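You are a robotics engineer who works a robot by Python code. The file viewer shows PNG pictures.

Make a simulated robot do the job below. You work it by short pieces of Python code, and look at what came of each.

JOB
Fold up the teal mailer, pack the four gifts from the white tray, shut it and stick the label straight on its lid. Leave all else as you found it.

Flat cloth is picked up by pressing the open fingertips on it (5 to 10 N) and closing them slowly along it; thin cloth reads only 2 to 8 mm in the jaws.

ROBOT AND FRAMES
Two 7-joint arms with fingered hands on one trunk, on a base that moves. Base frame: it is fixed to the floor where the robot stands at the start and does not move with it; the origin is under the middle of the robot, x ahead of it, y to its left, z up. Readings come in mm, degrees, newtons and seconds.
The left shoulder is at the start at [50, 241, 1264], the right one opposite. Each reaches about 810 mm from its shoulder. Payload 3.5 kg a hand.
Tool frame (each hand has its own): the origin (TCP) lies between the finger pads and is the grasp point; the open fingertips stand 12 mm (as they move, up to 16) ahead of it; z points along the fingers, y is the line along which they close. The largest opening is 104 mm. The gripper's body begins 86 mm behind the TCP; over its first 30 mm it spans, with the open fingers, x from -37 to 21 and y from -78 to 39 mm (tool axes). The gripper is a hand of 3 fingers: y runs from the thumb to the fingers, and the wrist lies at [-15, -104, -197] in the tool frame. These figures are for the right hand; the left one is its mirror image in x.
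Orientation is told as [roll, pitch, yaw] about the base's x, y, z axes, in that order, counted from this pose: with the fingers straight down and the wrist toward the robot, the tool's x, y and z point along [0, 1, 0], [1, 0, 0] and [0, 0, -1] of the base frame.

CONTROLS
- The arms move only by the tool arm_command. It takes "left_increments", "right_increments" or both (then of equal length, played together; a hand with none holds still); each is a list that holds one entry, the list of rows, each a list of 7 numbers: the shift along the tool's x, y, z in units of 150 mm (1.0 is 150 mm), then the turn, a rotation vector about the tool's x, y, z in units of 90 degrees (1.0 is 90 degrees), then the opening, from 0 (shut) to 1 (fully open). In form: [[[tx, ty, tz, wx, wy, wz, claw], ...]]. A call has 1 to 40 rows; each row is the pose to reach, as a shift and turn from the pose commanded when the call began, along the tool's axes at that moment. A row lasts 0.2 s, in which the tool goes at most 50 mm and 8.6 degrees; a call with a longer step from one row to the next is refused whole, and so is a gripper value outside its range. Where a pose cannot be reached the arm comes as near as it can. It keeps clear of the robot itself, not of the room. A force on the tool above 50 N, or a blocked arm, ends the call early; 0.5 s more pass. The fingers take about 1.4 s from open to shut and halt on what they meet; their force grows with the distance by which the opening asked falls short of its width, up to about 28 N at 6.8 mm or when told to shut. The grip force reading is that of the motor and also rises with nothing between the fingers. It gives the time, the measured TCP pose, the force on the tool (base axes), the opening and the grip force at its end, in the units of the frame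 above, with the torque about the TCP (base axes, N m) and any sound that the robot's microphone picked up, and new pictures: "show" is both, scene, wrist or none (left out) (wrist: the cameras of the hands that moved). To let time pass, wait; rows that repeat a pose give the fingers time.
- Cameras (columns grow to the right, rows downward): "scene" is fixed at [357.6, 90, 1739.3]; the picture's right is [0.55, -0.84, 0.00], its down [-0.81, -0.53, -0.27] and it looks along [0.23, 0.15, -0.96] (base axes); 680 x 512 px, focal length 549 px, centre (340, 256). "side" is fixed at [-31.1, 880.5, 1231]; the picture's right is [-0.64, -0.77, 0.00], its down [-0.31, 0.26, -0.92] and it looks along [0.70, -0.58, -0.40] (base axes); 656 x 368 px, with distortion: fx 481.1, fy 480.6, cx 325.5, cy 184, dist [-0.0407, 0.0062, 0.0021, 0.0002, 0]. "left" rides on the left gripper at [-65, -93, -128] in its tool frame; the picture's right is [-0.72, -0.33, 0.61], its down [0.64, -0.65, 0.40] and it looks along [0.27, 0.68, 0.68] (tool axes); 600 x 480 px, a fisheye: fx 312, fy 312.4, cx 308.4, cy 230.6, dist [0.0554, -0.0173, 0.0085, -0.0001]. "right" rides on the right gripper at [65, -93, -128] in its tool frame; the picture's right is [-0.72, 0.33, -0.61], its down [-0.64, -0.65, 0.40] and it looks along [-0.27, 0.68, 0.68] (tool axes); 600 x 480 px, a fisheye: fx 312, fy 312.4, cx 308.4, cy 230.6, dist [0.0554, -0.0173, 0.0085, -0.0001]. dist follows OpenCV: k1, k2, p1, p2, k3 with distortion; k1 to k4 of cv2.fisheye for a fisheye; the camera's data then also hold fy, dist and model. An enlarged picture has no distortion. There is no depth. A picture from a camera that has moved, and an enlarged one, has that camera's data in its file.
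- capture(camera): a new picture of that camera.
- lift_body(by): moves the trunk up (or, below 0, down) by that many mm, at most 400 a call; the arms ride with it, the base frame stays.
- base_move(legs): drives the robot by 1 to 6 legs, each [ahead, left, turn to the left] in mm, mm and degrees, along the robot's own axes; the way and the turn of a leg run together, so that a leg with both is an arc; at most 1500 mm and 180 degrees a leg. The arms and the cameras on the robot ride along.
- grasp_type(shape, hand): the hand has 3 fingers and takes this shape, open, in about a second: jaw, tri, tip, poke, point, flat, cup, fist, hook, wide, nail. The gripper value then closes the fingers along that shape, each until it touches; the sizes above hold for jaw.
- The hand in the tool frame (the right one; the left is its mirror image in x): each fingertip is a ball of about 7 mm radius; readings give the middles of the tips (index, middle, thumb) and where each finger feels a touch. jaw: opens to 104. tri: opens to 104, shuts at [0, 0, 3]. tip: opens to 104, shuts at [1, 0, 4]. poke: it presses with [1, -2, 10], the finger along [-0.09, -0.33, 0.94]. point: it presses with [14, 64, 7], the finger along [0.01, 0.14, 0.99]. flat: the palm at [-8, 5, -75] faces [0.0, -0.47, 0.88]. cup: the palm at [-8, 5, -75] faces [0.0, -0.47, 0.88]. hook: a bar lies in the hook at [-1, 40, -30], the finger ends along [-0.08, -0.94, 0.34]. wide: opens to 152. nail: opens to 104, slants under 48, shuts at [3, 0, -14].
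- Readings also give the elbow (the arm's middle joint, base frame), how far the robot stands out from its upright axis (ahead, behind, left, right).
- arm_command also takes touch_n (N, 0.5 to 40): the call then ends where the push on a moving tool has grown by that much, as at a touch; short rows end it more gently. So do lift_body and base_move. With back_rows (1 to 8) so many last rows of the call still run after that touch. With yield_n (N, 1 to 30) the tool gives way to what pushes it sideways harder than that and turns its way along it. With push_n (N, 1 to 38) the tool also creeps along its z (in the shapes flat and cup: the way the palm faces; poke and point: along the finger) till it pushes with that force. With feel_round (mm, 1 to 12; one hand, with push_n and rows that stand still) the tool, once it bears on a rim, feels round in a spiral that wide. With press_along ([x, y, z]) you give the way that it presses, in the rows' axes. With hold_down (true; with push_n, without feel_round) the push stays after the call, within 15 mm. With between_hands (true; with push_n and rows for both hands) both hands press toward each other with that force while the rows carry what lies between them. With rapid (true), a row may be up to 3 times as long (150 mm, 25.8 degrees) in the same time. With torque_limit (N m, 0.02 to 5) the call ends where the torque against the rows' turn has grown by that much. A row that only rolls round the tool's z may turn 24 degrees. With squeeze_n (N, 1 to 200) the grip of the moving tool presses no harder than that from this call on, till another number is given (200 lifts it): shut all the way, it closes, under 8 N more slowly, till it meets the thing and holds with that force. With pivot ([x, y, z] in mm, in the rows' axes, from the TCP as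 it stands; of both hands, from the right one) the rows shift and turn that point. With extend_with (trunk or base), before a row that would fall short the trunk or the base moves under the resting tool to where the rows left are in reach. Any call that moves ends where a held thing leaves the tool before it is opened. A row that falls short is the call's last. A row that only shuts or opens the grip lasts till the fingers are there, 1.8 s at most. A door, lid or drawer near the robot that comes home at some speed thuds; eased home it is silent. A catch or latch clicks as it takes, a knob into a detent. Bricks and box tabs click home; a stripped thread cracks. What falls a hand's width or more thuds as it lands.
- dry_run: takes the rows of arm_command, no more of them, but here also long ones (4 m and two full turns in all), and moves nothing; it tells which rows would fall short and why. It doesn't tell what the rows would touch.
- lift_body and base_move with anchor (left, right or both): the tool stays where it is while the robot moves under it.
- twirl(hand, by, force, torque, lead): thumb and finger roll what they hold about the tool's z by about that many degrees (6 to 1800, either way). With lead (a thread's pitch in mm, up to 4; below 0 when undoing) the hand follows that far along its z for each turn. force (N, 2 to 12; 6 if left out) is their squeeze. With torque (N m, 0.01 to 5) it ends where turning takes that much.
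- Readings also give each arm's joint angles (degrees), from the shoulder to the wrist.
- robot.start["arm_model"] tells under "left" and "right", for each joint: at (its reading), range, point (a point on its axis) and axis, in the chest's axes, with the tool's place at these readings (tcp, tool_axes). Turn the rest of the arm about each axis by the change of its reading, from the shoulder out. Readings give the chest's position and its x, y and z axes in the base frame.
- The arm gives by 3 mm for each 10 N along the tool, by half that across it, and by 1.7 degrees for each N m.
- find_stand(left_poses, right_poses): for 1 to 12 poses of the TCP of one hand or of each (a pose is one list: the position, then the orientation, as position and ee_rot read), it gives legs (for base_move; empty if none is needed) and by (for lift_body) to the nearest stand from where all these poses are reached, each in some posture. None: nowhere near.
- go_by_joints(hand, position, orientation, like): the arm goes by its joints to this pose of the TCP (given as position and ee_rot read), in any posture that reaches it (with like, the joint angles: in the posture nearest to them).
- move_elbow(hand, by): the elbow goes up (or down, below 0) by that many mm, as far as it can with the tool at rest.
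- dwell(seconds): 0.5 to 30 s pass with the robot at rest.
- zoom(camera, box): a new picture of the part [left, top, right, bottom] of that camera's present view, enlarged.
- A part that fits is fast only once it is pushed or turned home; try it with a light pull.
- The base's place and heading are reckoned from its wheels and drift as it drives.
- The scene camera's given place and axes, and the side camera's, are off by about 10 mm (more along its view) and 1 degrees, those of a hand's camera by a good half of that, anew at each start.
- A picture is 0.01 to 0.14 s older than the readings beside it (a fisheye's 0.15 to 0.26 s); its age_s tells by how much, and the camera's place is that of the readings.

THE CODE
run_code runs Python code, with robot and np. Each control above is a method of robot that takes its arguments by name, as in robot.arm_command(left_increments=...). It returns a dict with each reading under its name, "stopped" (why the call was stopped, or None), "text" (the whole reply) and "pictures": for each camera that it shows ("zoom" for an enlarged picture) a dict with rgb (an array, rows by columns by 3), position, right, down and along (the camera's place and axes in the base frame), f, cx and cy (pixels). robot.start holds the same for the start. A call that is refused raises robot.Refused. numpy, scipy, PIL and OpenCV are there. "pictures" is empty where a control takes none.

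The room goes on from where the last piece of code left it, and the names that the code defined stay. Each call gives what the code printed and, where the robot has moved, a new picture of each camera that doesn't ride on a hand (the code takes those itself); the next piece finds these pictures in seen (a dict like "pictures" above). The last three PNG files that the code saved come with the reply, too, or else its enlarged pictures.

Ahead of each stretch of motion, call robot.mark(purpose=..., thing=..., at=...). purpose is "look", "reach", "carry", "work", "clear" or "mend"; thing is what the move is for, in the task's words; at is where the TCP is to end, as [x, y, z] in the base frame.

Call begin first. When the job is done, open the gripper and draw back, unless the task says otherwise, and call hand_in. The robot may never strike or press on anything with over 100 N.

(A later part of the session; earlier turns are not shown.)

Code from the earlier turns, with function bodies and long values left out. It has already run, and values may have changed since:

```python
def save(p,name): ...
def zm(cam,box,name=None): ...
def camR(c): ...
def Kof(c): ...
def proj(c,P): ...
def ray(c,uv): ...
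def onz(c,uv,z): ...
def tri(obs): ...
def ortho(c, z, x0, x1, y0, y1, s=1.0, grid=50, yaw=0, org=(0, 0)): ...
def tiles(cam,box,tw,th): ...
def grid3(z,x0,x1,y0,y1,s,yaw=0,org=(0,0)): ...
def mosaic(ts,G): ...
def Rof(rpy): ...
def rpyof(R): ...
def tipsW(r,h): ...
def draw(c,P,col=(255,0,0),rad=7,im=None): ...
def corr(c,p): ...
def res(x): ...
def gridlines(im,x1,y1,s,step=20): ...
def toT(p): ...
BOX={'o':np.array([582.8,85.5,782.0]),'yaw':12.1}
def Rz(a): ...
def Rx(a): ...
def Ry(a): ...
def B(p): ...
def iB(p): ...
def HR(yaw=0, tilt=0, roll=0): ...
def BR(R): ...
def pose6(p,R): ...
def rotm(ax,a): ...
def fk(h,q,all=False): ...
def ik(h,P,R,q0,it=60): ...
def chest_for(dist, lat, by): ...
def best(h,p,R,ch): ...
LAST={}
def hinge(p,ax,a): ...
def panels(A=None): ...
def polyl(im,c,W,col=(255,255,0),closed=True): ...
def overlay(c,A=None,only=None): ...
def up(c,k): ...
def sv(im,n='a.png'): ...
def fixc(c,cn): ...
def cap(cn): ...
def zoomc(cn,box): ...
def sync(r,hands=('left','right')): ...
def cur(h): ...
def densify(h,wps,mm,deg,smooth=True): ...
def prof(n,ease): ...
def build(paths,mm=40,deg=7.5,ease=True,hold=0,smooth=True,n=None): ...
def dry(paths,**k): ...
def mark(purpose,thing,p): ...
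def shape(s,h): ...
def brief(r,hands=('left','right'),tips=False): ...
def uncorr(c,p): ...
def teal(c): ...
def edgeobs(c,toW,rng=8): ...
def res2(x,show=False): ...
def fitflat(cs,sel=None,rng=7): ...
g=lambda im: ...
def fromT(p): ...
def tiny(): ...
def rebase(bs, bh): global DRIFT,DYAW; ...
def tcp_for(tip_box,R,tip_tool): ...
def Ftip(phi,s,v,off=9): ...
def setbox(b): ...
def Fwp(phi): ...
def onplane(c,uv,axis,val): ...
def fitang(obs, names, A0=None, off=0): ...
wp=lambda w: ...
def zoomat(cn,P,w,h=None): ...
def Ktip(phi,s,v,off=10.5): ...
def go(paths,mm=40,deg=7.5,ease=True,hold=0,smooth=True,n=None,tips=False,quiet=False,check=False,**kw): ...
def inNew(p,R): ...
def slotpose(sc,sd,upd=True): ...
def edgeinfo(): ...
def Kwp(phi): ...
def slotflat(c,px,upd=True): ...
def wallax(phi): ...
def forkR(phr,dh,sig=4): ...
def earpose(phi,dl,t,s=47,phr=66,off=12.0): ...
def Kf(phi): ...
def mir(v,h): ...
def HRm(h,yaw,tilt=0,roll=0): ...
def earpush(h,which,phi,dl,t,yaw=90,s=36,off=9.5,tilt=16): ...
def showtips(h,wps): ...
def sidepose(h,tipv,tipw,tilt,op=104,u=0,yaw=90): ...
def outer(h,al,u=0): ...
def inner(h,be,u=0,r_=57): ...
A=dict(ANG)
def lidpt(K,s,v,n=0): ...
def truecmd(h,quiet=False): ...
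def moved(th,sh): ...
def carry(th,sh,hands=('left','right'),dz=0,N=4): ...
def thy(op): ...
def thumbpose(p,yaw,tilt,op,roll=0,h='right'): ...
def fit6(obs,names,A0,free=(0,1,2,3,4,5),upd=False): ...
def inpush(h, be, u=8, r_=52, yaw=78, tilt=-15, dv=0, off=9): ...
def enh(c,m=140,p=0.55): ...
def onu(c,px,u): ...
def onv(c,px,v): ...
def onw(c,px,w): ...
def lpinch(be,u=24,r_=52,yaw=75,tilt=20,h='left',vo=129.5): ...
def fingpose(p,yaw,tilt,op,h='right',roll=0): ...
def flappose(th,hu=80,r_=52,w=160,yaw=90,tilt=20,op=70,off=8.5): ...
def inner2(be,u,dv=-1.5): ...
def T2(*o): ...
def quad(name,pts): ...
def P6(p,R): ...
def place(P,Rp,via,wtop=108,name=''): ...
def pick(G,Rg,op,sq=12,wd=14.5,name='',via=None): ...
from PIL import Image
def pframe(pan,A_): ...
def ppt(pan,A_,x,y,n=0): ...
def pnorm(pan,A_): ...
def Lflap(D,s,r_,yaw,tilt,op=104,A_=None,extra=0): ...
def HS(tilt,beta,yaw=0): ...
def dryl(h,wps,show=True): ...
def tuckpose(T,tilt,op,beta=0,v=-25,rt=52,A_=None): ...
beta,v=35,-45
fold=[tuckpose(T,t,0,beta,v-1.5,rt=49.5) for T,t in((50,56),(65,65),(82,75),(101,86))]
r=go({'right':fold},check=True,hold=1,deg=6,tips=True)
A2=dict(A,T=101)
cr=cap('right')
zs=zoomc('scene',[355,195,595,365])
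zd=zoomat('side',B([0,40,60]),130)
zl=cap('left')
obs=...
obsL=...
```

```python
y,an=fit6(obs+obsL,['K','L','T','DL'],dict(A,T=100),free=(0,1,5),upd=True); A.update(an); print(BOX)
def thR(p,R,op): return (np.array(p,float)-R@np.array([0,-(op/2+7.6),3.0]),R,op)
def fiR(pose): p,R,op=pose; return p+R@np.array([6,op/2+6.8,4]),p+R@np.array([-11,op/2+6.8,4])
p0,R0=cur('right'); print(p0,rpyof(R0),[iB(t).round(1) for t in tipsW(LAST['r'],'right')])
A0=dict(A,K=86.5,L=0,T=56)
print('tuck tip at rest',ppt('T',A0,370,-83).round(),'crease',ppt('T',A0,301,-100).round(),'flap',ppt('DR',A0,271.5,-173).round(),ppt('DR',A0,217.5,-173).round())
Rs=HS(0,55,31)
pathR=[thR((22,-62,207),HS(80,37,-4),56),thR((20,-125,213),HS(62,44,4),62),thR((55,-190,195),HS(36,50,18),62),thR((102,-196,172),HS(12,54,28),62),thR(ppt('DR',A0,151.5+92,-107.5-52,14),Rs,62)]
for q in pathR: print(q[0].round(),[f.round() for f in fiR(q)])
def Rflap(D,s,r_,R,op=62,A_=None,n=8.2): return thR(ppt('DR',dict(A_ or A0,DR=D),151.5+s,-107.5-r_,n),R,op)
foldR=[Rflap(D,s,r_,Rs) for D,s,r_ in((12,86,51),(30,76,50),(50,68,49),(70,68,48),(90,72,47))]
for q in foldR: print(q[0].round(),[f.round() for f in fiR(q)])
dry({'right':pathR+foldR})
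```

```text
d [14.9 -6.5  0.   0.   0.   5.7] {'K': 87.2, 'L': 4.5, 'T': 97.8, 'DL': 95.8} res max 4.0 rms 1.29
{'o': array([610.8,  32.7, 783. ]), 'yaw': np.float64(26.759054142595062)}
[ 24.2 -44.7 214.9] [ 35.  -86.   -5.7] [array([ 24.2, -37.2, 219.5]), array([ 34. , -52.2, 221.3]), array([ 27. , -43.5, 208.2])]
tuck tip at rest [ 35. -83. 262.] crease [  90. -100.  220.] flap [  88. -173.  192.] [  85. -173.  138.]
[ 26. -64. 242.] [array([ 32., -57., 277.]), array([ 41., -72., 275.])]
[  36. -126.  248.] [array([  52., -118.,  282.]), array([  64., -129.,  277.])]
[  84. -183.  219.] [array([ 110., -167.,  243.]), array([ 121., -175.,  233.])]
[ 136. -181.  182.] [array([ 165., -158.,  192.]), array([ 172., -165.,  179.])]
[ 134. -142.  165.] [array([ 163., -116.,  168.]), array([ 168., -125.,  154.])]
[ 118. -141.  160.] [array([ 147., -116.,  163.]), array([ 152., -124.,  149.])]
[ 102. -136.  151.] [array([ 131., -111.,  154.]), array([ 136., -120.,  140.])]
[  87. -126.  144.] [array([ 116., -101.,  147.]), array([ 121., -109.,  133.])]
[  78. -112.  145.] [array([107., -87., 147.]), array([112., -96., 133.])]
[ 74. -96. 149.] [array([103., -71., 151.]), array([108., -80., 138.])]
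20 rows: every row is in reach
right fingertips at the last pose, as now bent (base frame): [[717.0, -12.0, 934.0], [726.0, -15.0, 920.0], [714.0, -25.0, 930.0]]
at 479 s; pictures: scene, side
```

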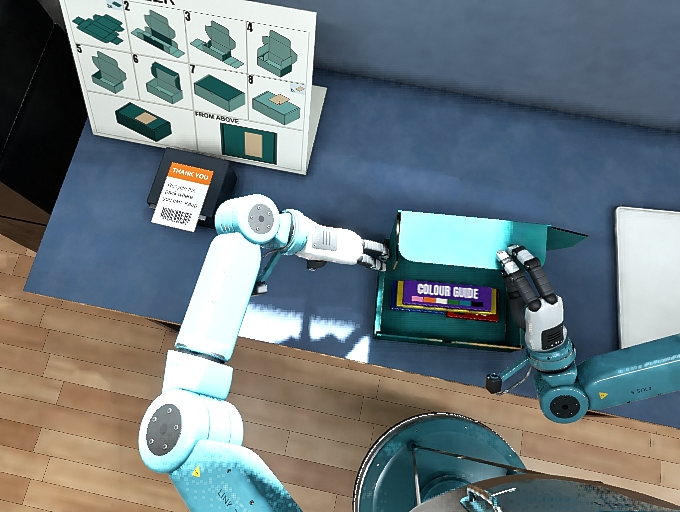

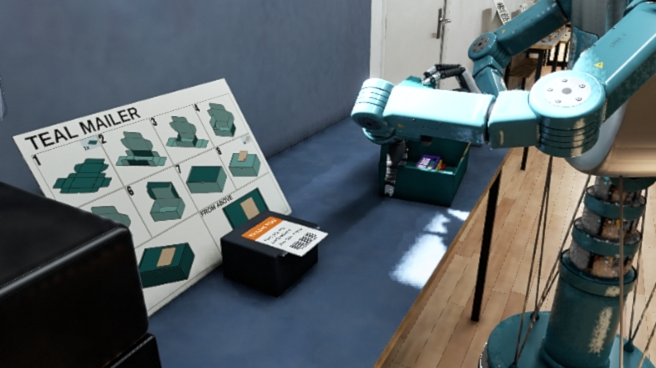

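```python
mark('clear','tuck flap of the mailer',pathR[1][0])
go({'right':[(p0+[2,0,13],None,44)]},n=2,hold=1,ease=False,quiet=True)
mark('reach','right dust flap of the mailer',pathR[-1][0])
r=go({'right':pathR},check=True,hold=1,tips=True); brief(r,['left'],True)
zs=zoomc('scene',[355,185,605,372]); sv(overlay(zs,A0,only=['L','T','DL','DR','K','F','SL','SR']),'a.png')
zd=zoomat('side',B([70,0,200]),200); sv(overlay(zd,A0,only=['T','L','DR','SL','F']),'b.png')
cr=cap('right'); Image.fromarray(g(overlay(cr,A0,only=['T','L','DR','K','SR']))).resize((1200,960),Image.LANCZOS).save('c.png')
```

```text
t 485.9 stopped: None
  right box [ 134.6 -140.6  166.3] rpy [55.2  0.1 30.9] F [ 0.   0.2 -0.6] M [-13.  18.  10.] w 62.4 g 0.0 q [  90.   46. -110.   83.  -13.   28.  154.] elb [ -57. -508.  386.]
    tips [ 163.6 -115.   168.9] [ 169.1 -123.6  154.8] [ 100.1 -158.1  164.7]
  extra {'left_still pressing with': 7, 'left_touch': [None, [11.0, 62.1, 12.0], None], 'stops so far': '1, the hardest at 50 N'}
t 485.9 stopped: None
  left box [ 28.9 176.   76.7] rpy [  0.2 -10.2 -84.7] F [0.4 0.7 6.5] M [-439. -137.   20.] w 96.7 g 0.1 q [ 53.  41. -48.  73. 104. -78. -81.] elb [-246.  340.  268.]
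    tips [ 27.6 117.9  84. ] [ 45.  118.5  83. ] [ 23.8 234.1  65.3]
  extra {'left_still pressing with': 7, 'left_touch': [None, [11.0, 62.1, 12.0], None], 'stops so far': '1, the hardest at 50 N'}
at 487 s; pictures: scene, side, a.png, b.png, c.png
```

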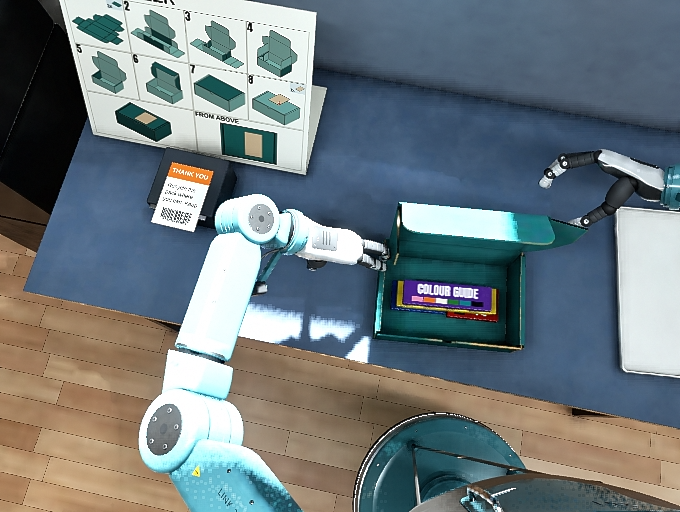

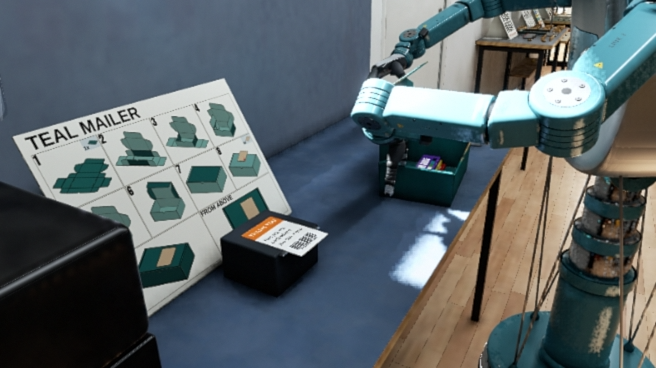

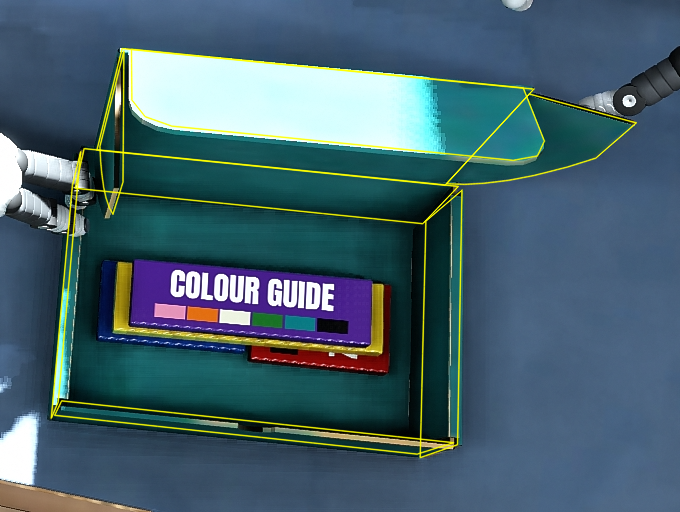

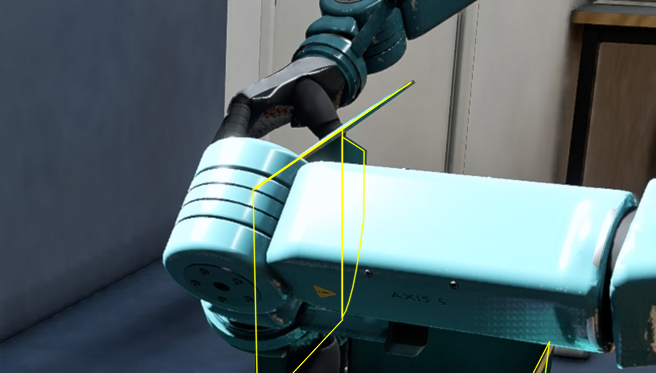

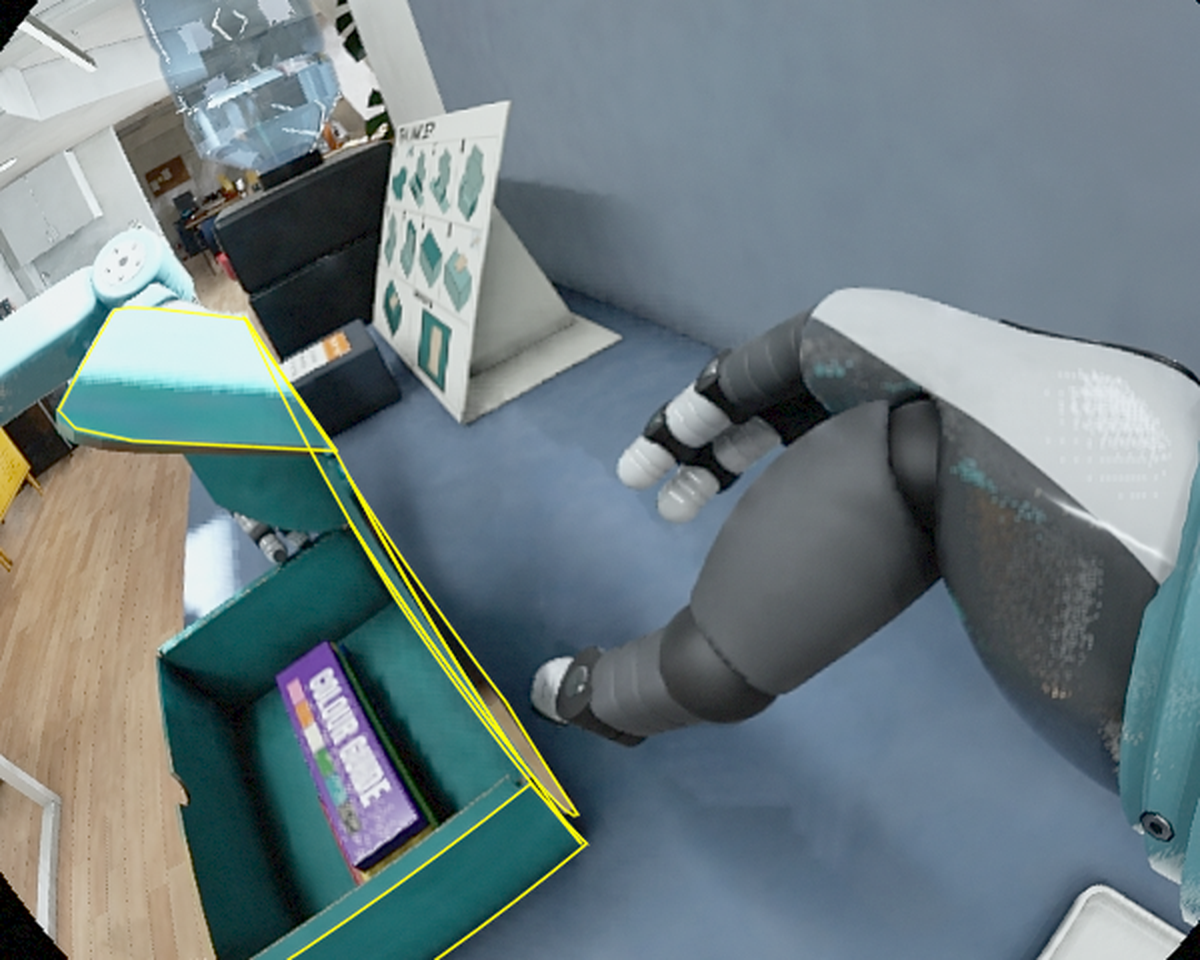

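```python
A.update(A0); A['T']=57
mark('work','right dust flap of the mailer',foldR[-1][0])
r=go({'left':[(None,None,None)]},n=1,hold=1,ease=False,push_n=12,hold_down=True,tips=True)
r=go({'right':foldR[:3]},mm=14,check=True,hold=0,tips=True); brief(r,['left'],True)
A2=dict(A,DR=50)
zs=zoomc('scene',[355,185,605,372]); sv(overlay(zs,A2,only=['L','T','DL','DR','K','F','SL','SR']),'a.png')
cr=cap('right'); Image.fromarray(g(overlay(cr,A2,only=['T','L','DR','K','SR']))).resize((1200,960),Image.LANCZOS).save('c.png')
```

```text
t 488.0 stopped: None
  left box [ 29.5 175.1  75.6] rpy [  0.3 -10.4 -84.7] F [-1.7  2.9  9.9] M [-658. -150.   10.] w 96.7 g 0.3 q [ 52.  41. -48.  73. 104. -78. -81.] elb [-249.  336.  271.]
    tips [ 28.2 116.9  83.1] [ 46.2 116.7  82.8] [ 24.5 233.1  64. ]
  extra {'left_mean force': [-1.48, 2.1, 8.71], 'left_still pressing with': 12, 'left_touch': [None, [10.5, 63.0, 11.3], None], 'right_mean force': [0.08, 0.11, -0.1], 'stops so far': '1, the hardest at 50 N'}
t 489.9 stopped: None
  right box [  88.2 -126.3  146.4] rpy [55.1  0.  31. ] F [ 1.2 -0.8  0.4] M [-40.   9.  30.] w 62.0 g 0.0 q [  87.   49. -110.   94.  -13.   18.  152.] elb [ -67. -518.  379.]
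    tips [ 117.1 -100.7  149. ] [ 122.6 -109.3  135. ] [  53.7 -143.9  144.7]
  extra {'left_still pressing with': 12, 'left_touch': [None, [11.6, 63.3, 11.0], None], 'right_touch': [None, None, [4.8, -43.0, 11.7]], 'stops so far': '1, the hardest at 50 N'}
t 489.9 stopped: None
  left box [ 28.5 175.5  74.8] rpy [  0.4 -10.9 -84.9] F [-1.5  3.3 12.2] M [-850. -221.  -50.] w 96.8 g 0.1 q [ 52.  41. -47.  73. 104. -78. -82.] elb [-249.  338.  269.]
    tips [ 27.  117.4  82.8] [ 45.  117.1  82.5] [ 23.7 233.4  62.7]
  extra {'left_still pressing with': 12, 'left_touch': [None, [11.6, 63.3, 11.0], None], 'right_touch': [None, None, [4.8, -43.0, 11.7]], 'stops so far': '1, the hardest at 50 N'}
at 491 s; pictures: scene, side, a.png, c.png
```

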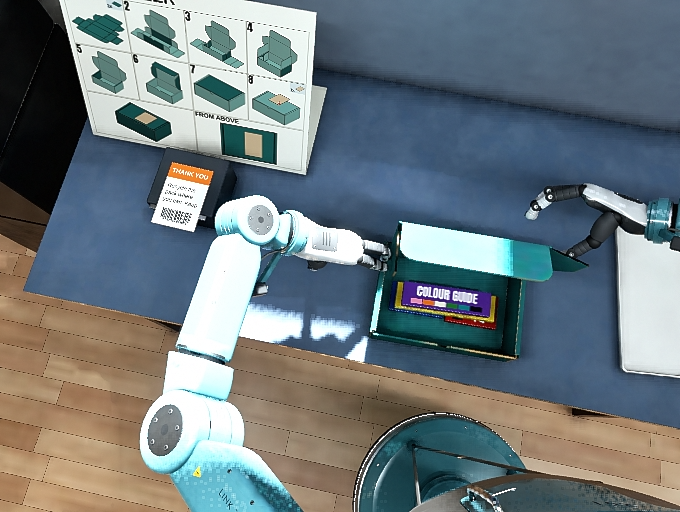

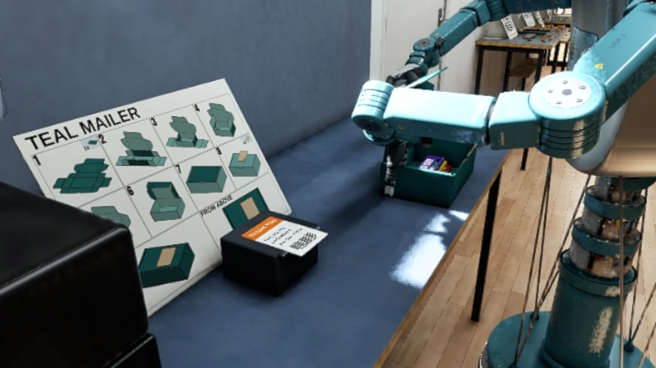

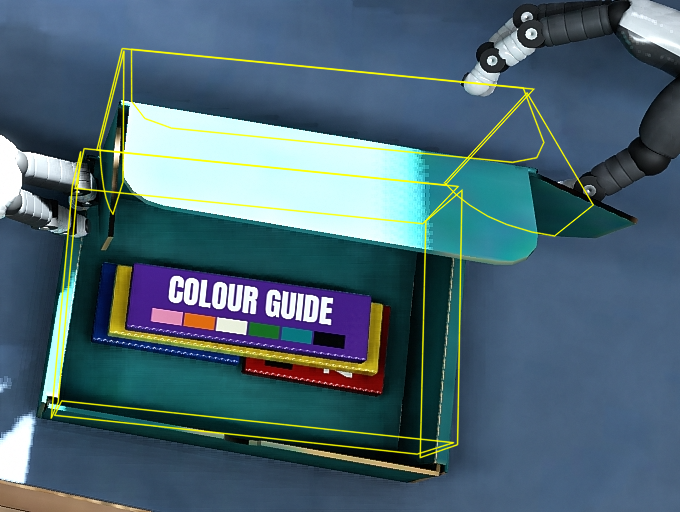

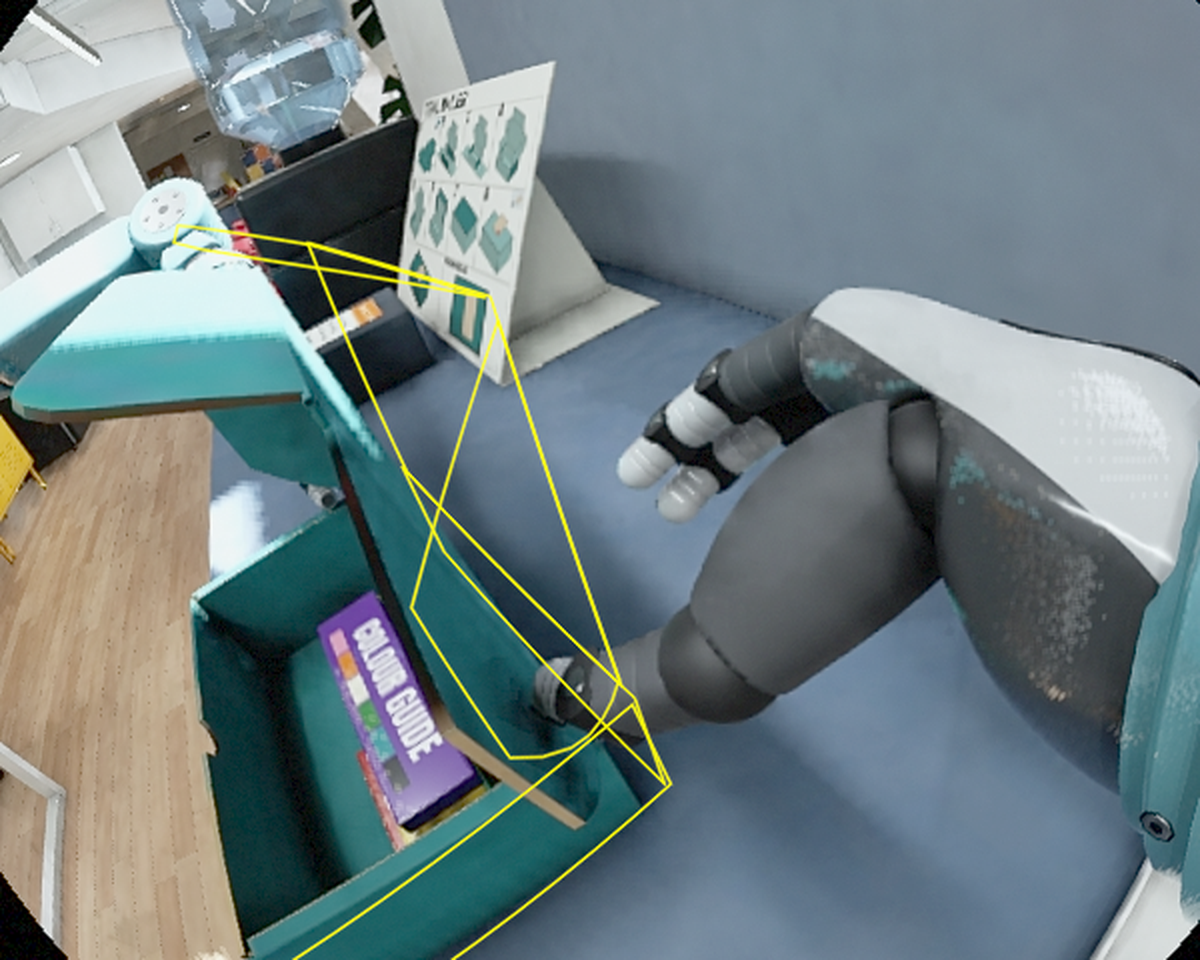

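```python
obs=[(zs,(122,101),'L',(301,107.5)),(zs,(535,171),'L',(301,-107.5)),(zs,(636,221),'DR',(271.5,-173)),(zs,(592,238),'DR',(217.5,-173)),(zs,(42,401),'SL',(-78,194)),
(zs,(448,470),'SR',(-78,-194)),(zs,(70,408),'F',((-151.5,-100),(-151.5,100))),(zs,(400,466),'F',((-151.5,-100),(-151.5,100))),
(zs,(170,208),'T',((370,-83),(370,83))),(zs,(490,263),'T',((370,-83),(370,83))),(zs,(106,249),'DL',(217.5,173)),(zs,(463,265),'SR',((-78,-194),(78,-194)))]
obsR=[(cr,(450/2,733/2),'DR',(271.5,-173)),(cr,(580/2,824/2),'DR',(217.5,-173)),(cr,(192/2,597/2),'SL',(-78,194)),(cr,(303/2,396/2),'L',(301,-107.5)),(cr,(640/2,805/2),'base',(78.5,-119,-3))]
y,an=fit6(obs,['K','L','T','DL','DR'],dict(A,DR=12),free=(0,1,5))
y,an=fit6(obsR,['L','DR'],dict(A,DR=12,K=89),free=(0,1,5))
y,an=fit6(obs+obsR,['K','L','T','DL','DR'],dict(A,DR=12),free=(0,1,5))
def ontool(c,px,x,h='right'):
    r=LAST['r']; Rm=Rof(r[h+'_ee_rot']); o,d=ray(c,px); o=(o-np.array(r[h+'_position']))@Rm; d=d@Rm; return o+d*(x-o[0])/d[0]
for nm,px,x in (('tip62',(550,688),0),('IP62',(578,687),8),('mid62',(640,688),0),('J2_62',(705,662),0),('tip0',(595,582),0),('IP0',(620,565),8),('mid0',(660,590),0),('J2_0',(725,590),0)):
    print(nm,ontool(cr,(px[0]/2,px[1]/2),x).round(1))
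```

```text
d [-8.6  2.8  0.   0.   0.  -3.8] {'K': 91.1, 'L': 4.3, 'T': 58.2, 'DL': 97.6, 'DR': 10.5} res max 1.5 rms 0.56
d [-8.7  6.5  0.   0.   0.  -3.9] {'L': 8.5, 'DR': 10.1} res max 2.5 rms 1.1
d [-8.6  3.8  0.   0.   0.  -3.9] {'K': 91.7, 'L': 3.8, 'T': 57.1, 'DL': 98.6, 'DR': 9.8} res max 4.7 rms 1.14
tip62 [  0.  -37.1   7.7]
IP62 [  8.  -46.9 -21.5]
mid62 [  0.  -43.8 -30.2]
J2_62 [  0.  -41.7 -47.2]
tip0 [-0.  -1.9 10. ]
IP0 [  8.  -12.7 -16.7]
mid0 [  0.  -16.9 -24.2]
J2_0 [  0.  -25.2 -47. ]
at 491 s; pictures: none, as the robot has not moved
```

```python
y,an=fit6(obs+obsR,['K','L','T','DL','DR'],dict(A,DR=12),free=(0,1,5),upd=True); A.update(an); print(BOX)
p0,R0=cur('right'); print(p0,rpyof(R0),[iB(t).round(1) for t in tipsW(LAST['r'],'right')], 'edge',ppt('DR',A,151.5+80,-173).round(1),'hinge',ppt('DR',A,151.5+80,-107.5).round(1))
def Redge(D,yaw,op,s=80,A_=None,gap=0,beta=55):
    A2=dict(A_ or A,DR=D); E=ppt('DR',A2,151.5+s,-173); e=pframe('DR',A2)[:3,0]; R=HS(0,beta,yaw)
    Ct=np.array([0,np.interp(op,[0,62],[-16.5,-45.5]),-24.]); ax=R@np.array([0,np.interp(op,[0,62],[-.35,0.0]),-1.]); n=np.cross(ax,e); n/=np.linalg.norm(n)
    if n@R[:,1]>0: n=-n
    print(D,'n',n.round(2),'theta',np.degrees(np.arctan2(n[1],-n[0])).round())
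    return (E-n*(10+gap)-R@Ct,R,op)
pe=[Redge(9,5,30,gap=1),Redge(10,-26,0),Redge(22,-28,0),Redge(36,-30,0)]
for q in pe: print(q[0].round(1),'thumb tip',(q[0]+q[1]@np.array([0,-(q[2]/2+7.6),3])).round(1))
Rs=HS(0,55,31)
rest=[Rflap(55,70,48,HS(0,55,-24),15,A),Rflap(72,72,48,HS(0,55,-12),42,A),Rflap(88,78,47,HS(0,55,2),62,A),Rflap(92,95,46,Rs,62,A)]
dry({'right':pe+rest})
```

```text
d [-8.6  3.8  0.   0.   0.  -3.9] {'K': 91.7, 'L': 3.8, 'T': 57.1, 'DL': 98.6, 'DR': 9.8} res max 4.7 rms 1.14
{'o': array([601.4,  32.3, 783. ]), 'yaw': np.float64(22.888400890853973)}
[ 104.5 -123.4  144. ] [55.   0.  34.9] [array([132.4, -95.8, 149. ]), array([ 138.5, -104. ,  135. ]), array([  72.1, -143.2,  144.7])] edge [  55.1 -171.8  150.9] hinge [  66.2 -107.2  152. ]
9 n [-1.   0.1 -0.1] theta 4.0
10 n [-0.7  0.7 -0.1] theta 47.0
22 n [-0.7  0.8 -0.1] theta 49.0
36 n [-0.6  0.8 -0.1] theta 51.0
[  95.6 -150.4  138.3] thumb tip [  72.9 -149.9  136.5]
[  85.2 -168.6  137.8] thumb tip [  79.4 -163.   136. ]
[  72.2 -165.6  136.5] thumb tip [  66.7 -159.8  134.8]
[  58.5 -158.6  135.1] thumb tip [  53.2 -152.6  133.4]
19 rows: every row is in reach
right fingertips at the last pose, as now bent (base frame): [[706.0, 1.0, 950.0], [714.0, -5.0, 936.0], [664.0, -63.0, 945.0]]
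at 493 s; pictures: scene, side
```

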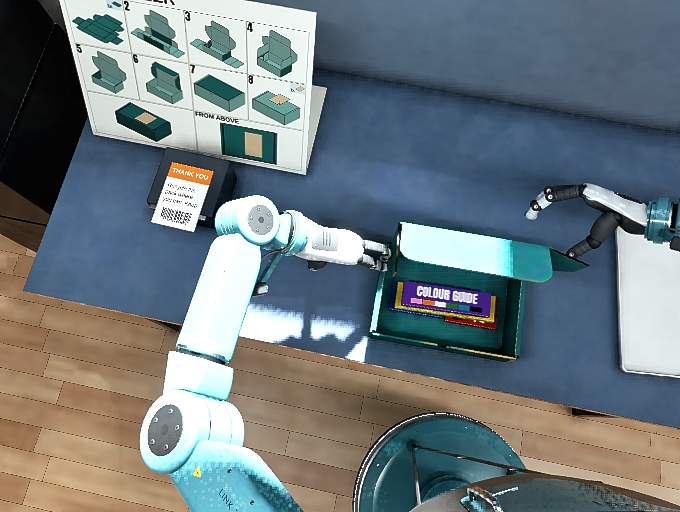

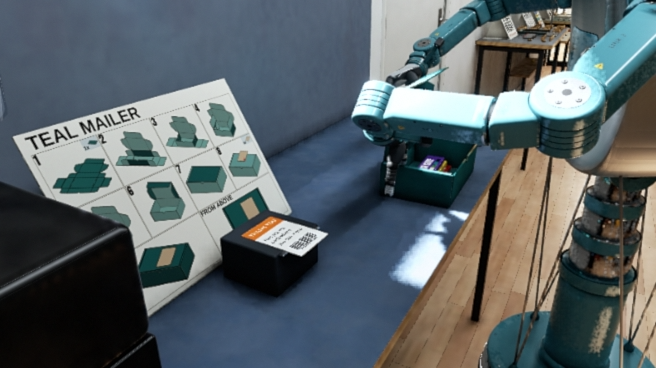

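```python
def Redge(D,yaw,op,s=80,A_=None,gap=0,beta=55,dv=0):
    A2=dict(A_ or A,DR=D); E=ppt('DR',A2,151.5+s,-173); e=pframe('DR',A2)[:3,0]; R=HS(0,beta,yaw)
    Ct=np.array([0,np.interp(op,[0,62],[-18.8,-44.5]),-30.]); ax=R@np.array([0,np.interp(op,[0,62],[-.35,0.0]),-1.]); n=np.cross(ax,e); n/=np.linalg.norm(n)
    if n@R[:,1]>0: n=-n
    return (E-n*(10+gap)-R@Ct+[0,dv,0],R,op)
q0=Redge(9,5,30,gap=1); q0=(q0[0],q0[1],18)
pe=[q0,Redge(8,-30,0),Redge(16,-32,0,dv=1.5),Redge(26,-32,0,dv=3),Redge(40,-32,0,dv=3)]
mark('work','right dust flap of the mailer',pe[-1][0])
r=go({'right':pe},mm=10,check=True,hold=1,tips=True); brief(r,['left'],True)
A2=dict(A,DR=40)
zs=zoomc('scene',[355,185,605,372]); sv(overlay(zs,A2,only=['L','T','DL','DR','K','F','SL','SR']),'a.png')
cr=cap('right'); Image.fromarray(g(overlay(cr,A2,only=['T','L','DR','K','SR']))).resize((1200,960),Image.LANCZOS).save('c.png')
```

```text
t 496.3 stopped: None
  right box [  59.1 -152.1  133.1] rpy [ 55.    0.2 -31.9] F [-0.1 -2.7  1.1] M [77. 54. 90.] w 5.9 g 16.2 q [ 49.  44. -87. 133. -19. -87. 155.] elb [ -81. -520.  249.]
    tips [  68.4 -150.9  136.7] [  60.9 -159.2  122.9] [  58.6 -153.7  134. ]
  extra {'left_still pressing with': 12, 'left_touch': [None, [10.1, 61.8, 11.2], None], 'right_touch': [None, None, [3.1, -28.4, -29.6]], 'stops so far': '1, the hardest at 50 N'}
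t 496.3 stopped: None
  left box [ 25.2 171.6  73.9] rpy [  0.5 -10.8 -80.9] F [-0.6  2.4 11.3] M [-754. -268.    0.] w 96.6 g 0.1 q [ 52.  41. -47.  73. 104. -78. -81.] elb [-262.  318.  269.]
    tips [ 27.7 113.5  81.8] [ 45.  114.5  81.3] [ 16.4 229.1  61.9]
  extra {'left_still pressing with': 12, 'left_touch': [None, [10.1, 61.8, 11.2], None], 'right_touch': [None, None, [3.1, -28.4, -29.6]], 'stops so far': '1, the hardest at 50 N'}
at 497 s; pictures: scene, side, a.png, c.png
```

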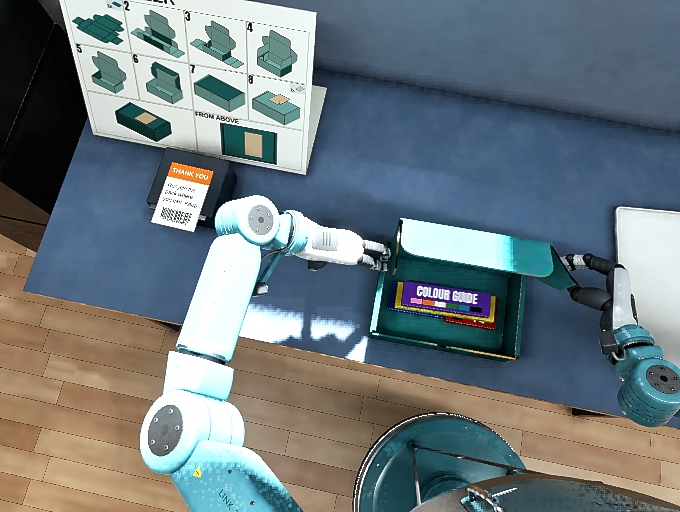

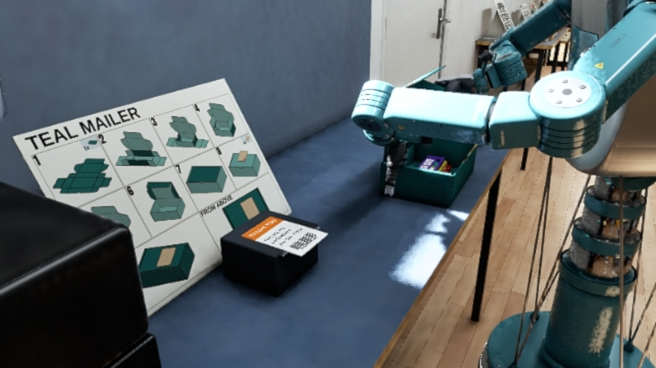

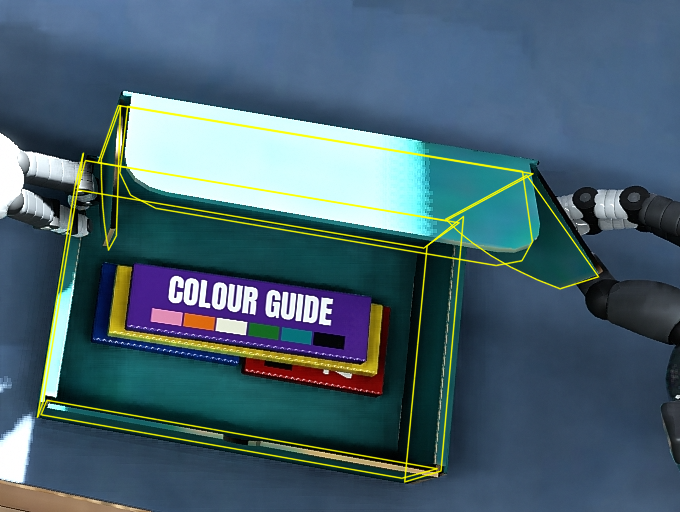

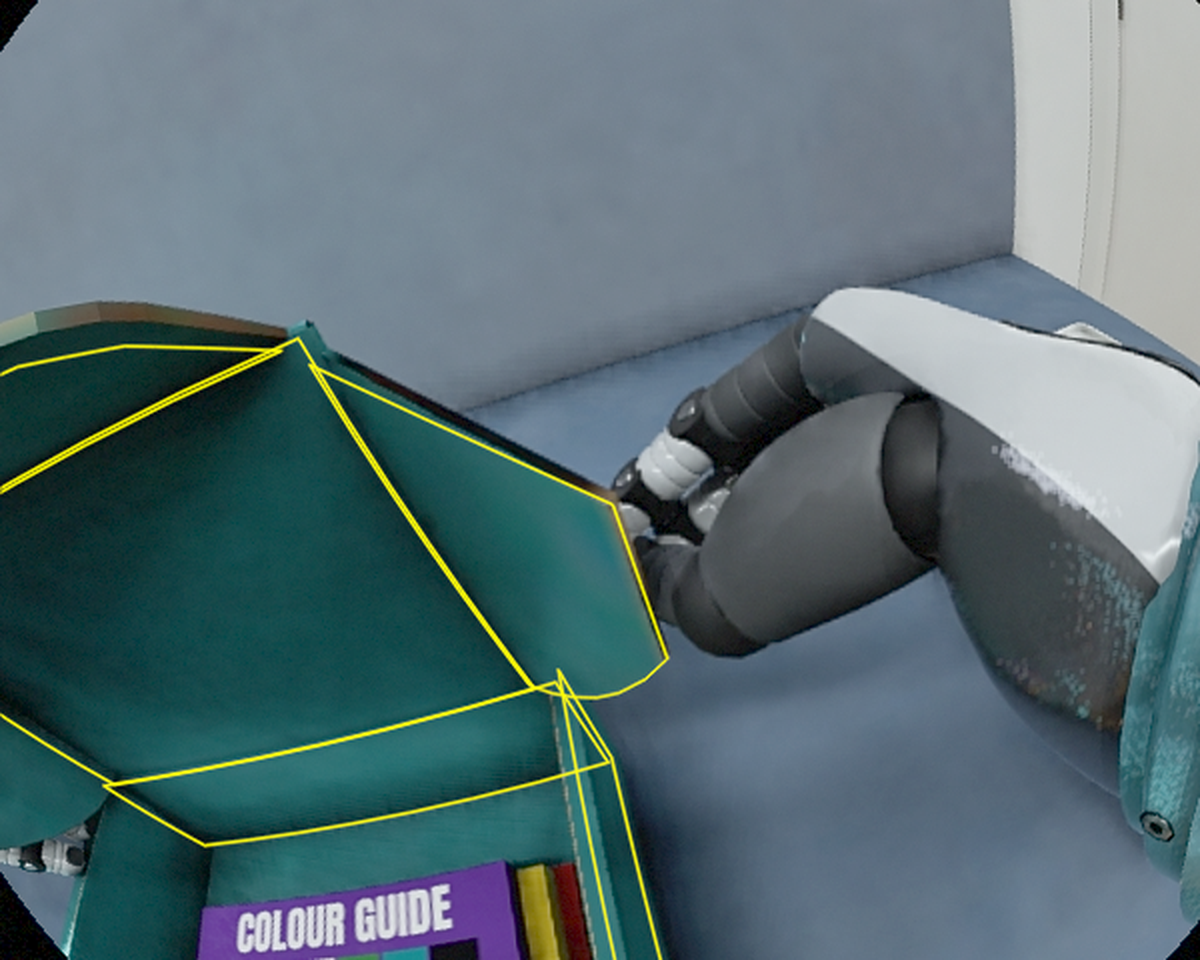

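```python
A['L']=1.0
Rs=HS(0,55,28)
rest=[Redge(55,-30,0,dv=1.5),Rflap(72,72,47,HS(0,55,-20),26,A),Rflap(87,80,46,HS(0,55,-2),58,A),Rflap(92,98,45,HS(0,55,18),62,A),Rflap(93,108,45,Rs,54,A)]
for q in rest: print(q[0].round(),[f.round() for f in fiR(q)])
print(ppt('L',A,151.5+108,-85,8).round())
r=go({'right':rest},mm=14,check=True,hold=1,tips=True); brief(r,['left'],True)
A2=dict(A,DR=92)
zs=zoomc('scene',[355,185,605,372]); sv(overlay(zs,A2,only=['L','T','DL','DR','K','F','SL','SR']),'a.png')
cr=cap('right'); Image.fromarray(g(overlay(cr,A2,only=['T','L','DR','K','SR']))).resize((1200,960),Image.LANCZOS).save('c.png')
```

```text
[  52. -138.  133.] [array([  61., -136.,  136.]), array([  56., -144.,  122.])]
[  48. -138.  144.] [array([  69., -138.,  147.]), array([  65., -147.,  133.])]
[  63. -120.  152.] [array([  99., -115.,  155.]), array([  98., -125.,  141.])]
[  63. -103.  170.] [array([ 97., -85., 173.]), array([100., -94., 159.])]
[ 57. -98. 180.] [array([ 83., -76., 183.]), array([ 88., -85., 169.])]
[ 77. -85. 181.]
t 501.8 stopped: None
  right box [ 55.9 -95.7 180. ] rpy [55.1 -0.2 28.2] F [ 0.3 -0.6  0.6] M [-34. -29.  40.] w 56.2 g 9.7 q [  93.   52. -115.  114.   23.   -5.  122.] elb [ -29. -540.  400.]
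    tips [ 82.8 -73.7 183.1] [ 87.9 -82.  169.3] [  21.7 -111.3  177.9]
  extra {'left_still pressing with': 12, 'left_touch': [None, [9.5, 61.3, 10.9], None], 'right_touch': [None, None, [3.5, -42.4, 11.5]], 'stops so far': '1, the hardest at 50 N'}
t 501.8 stopped: None
  left box [ 25.1 174.   75.5] rpy [  0.4 -10.7 -80.9] F [-1.1  3.8 11.3] M [-803. -204.  -10.] w 97.1 g 0.0 q [ 52.  41. -47.  73. 104. -78. -81.] elb [-263.  314.  268.]
    tips [ 27.7 115.9  83.3] [ 44.9 116.9  82.7] [ 16.3 231.5  63.6]
  extra {'left_still pressing with': 12, 'left_touch': [None, [9.5, 61.3, 10.9], None], 'right_touch': [None, None, [3.5, -42.4, 11.5]], 'stops so far': '1, the hardest at 50 N'}
at 502 s; pictures: scene, side, a.png, c.png
```

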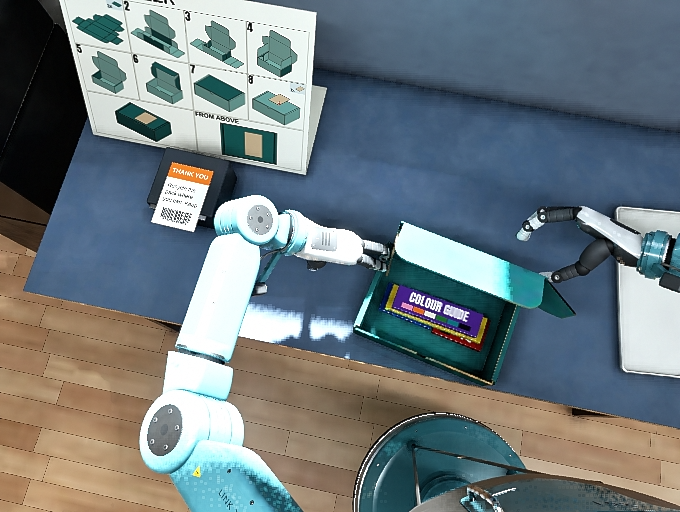

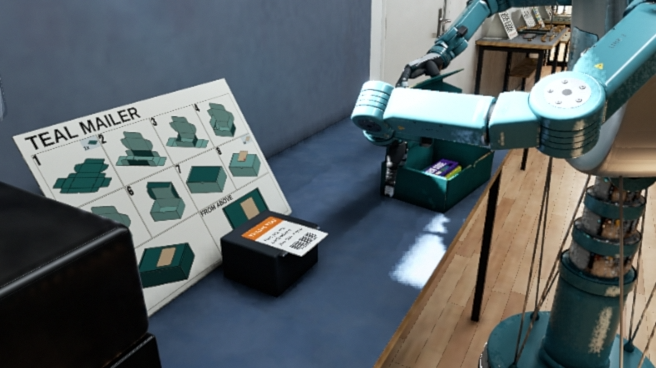

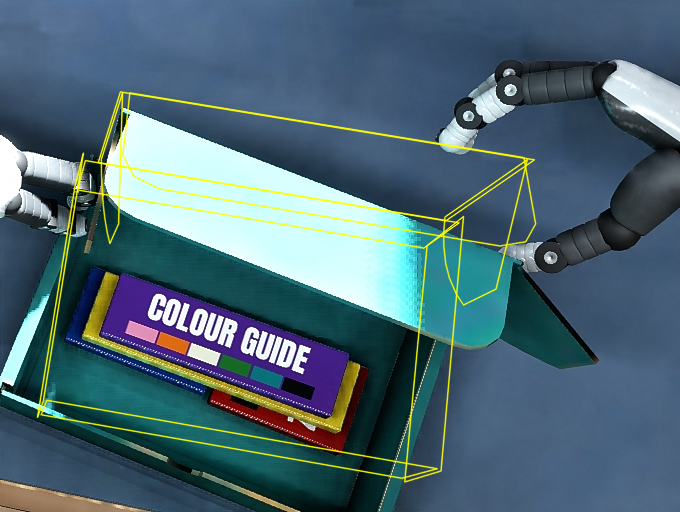

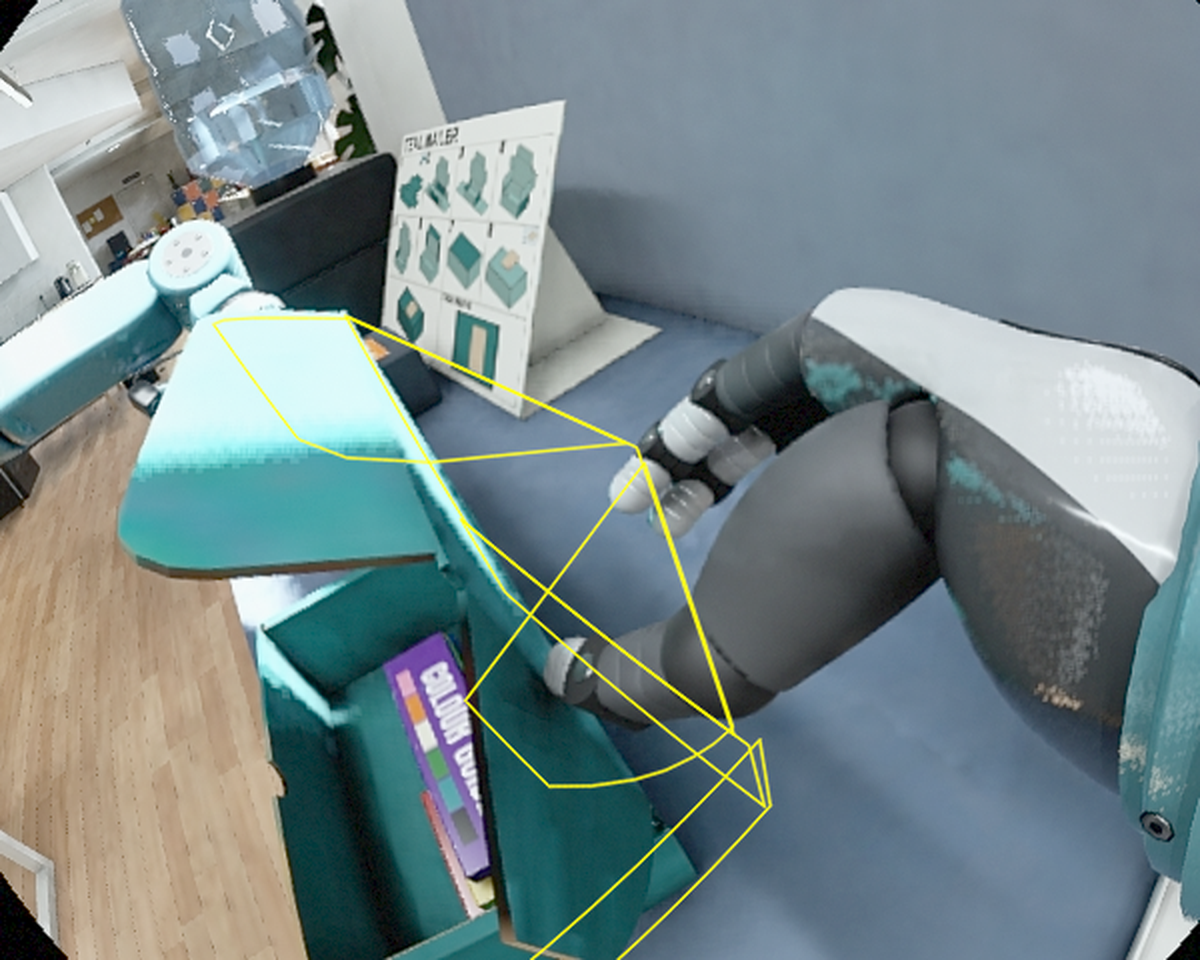

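```python
zs=zoomc('scene',[345,200,595,390]); sv(zs['rgb'],'a.png')
zl=cap('left'); Image.fromarray(g(zl['rgb'])).resize((1200,960),Image.LANCZOS).save('b.png')
zs2=zoomat('scene',B([45,112,110]),90); sv(zs2['rgb'],'c.png')
```

```text
at 506 s; pictures: a.png, b.png, c.png
```

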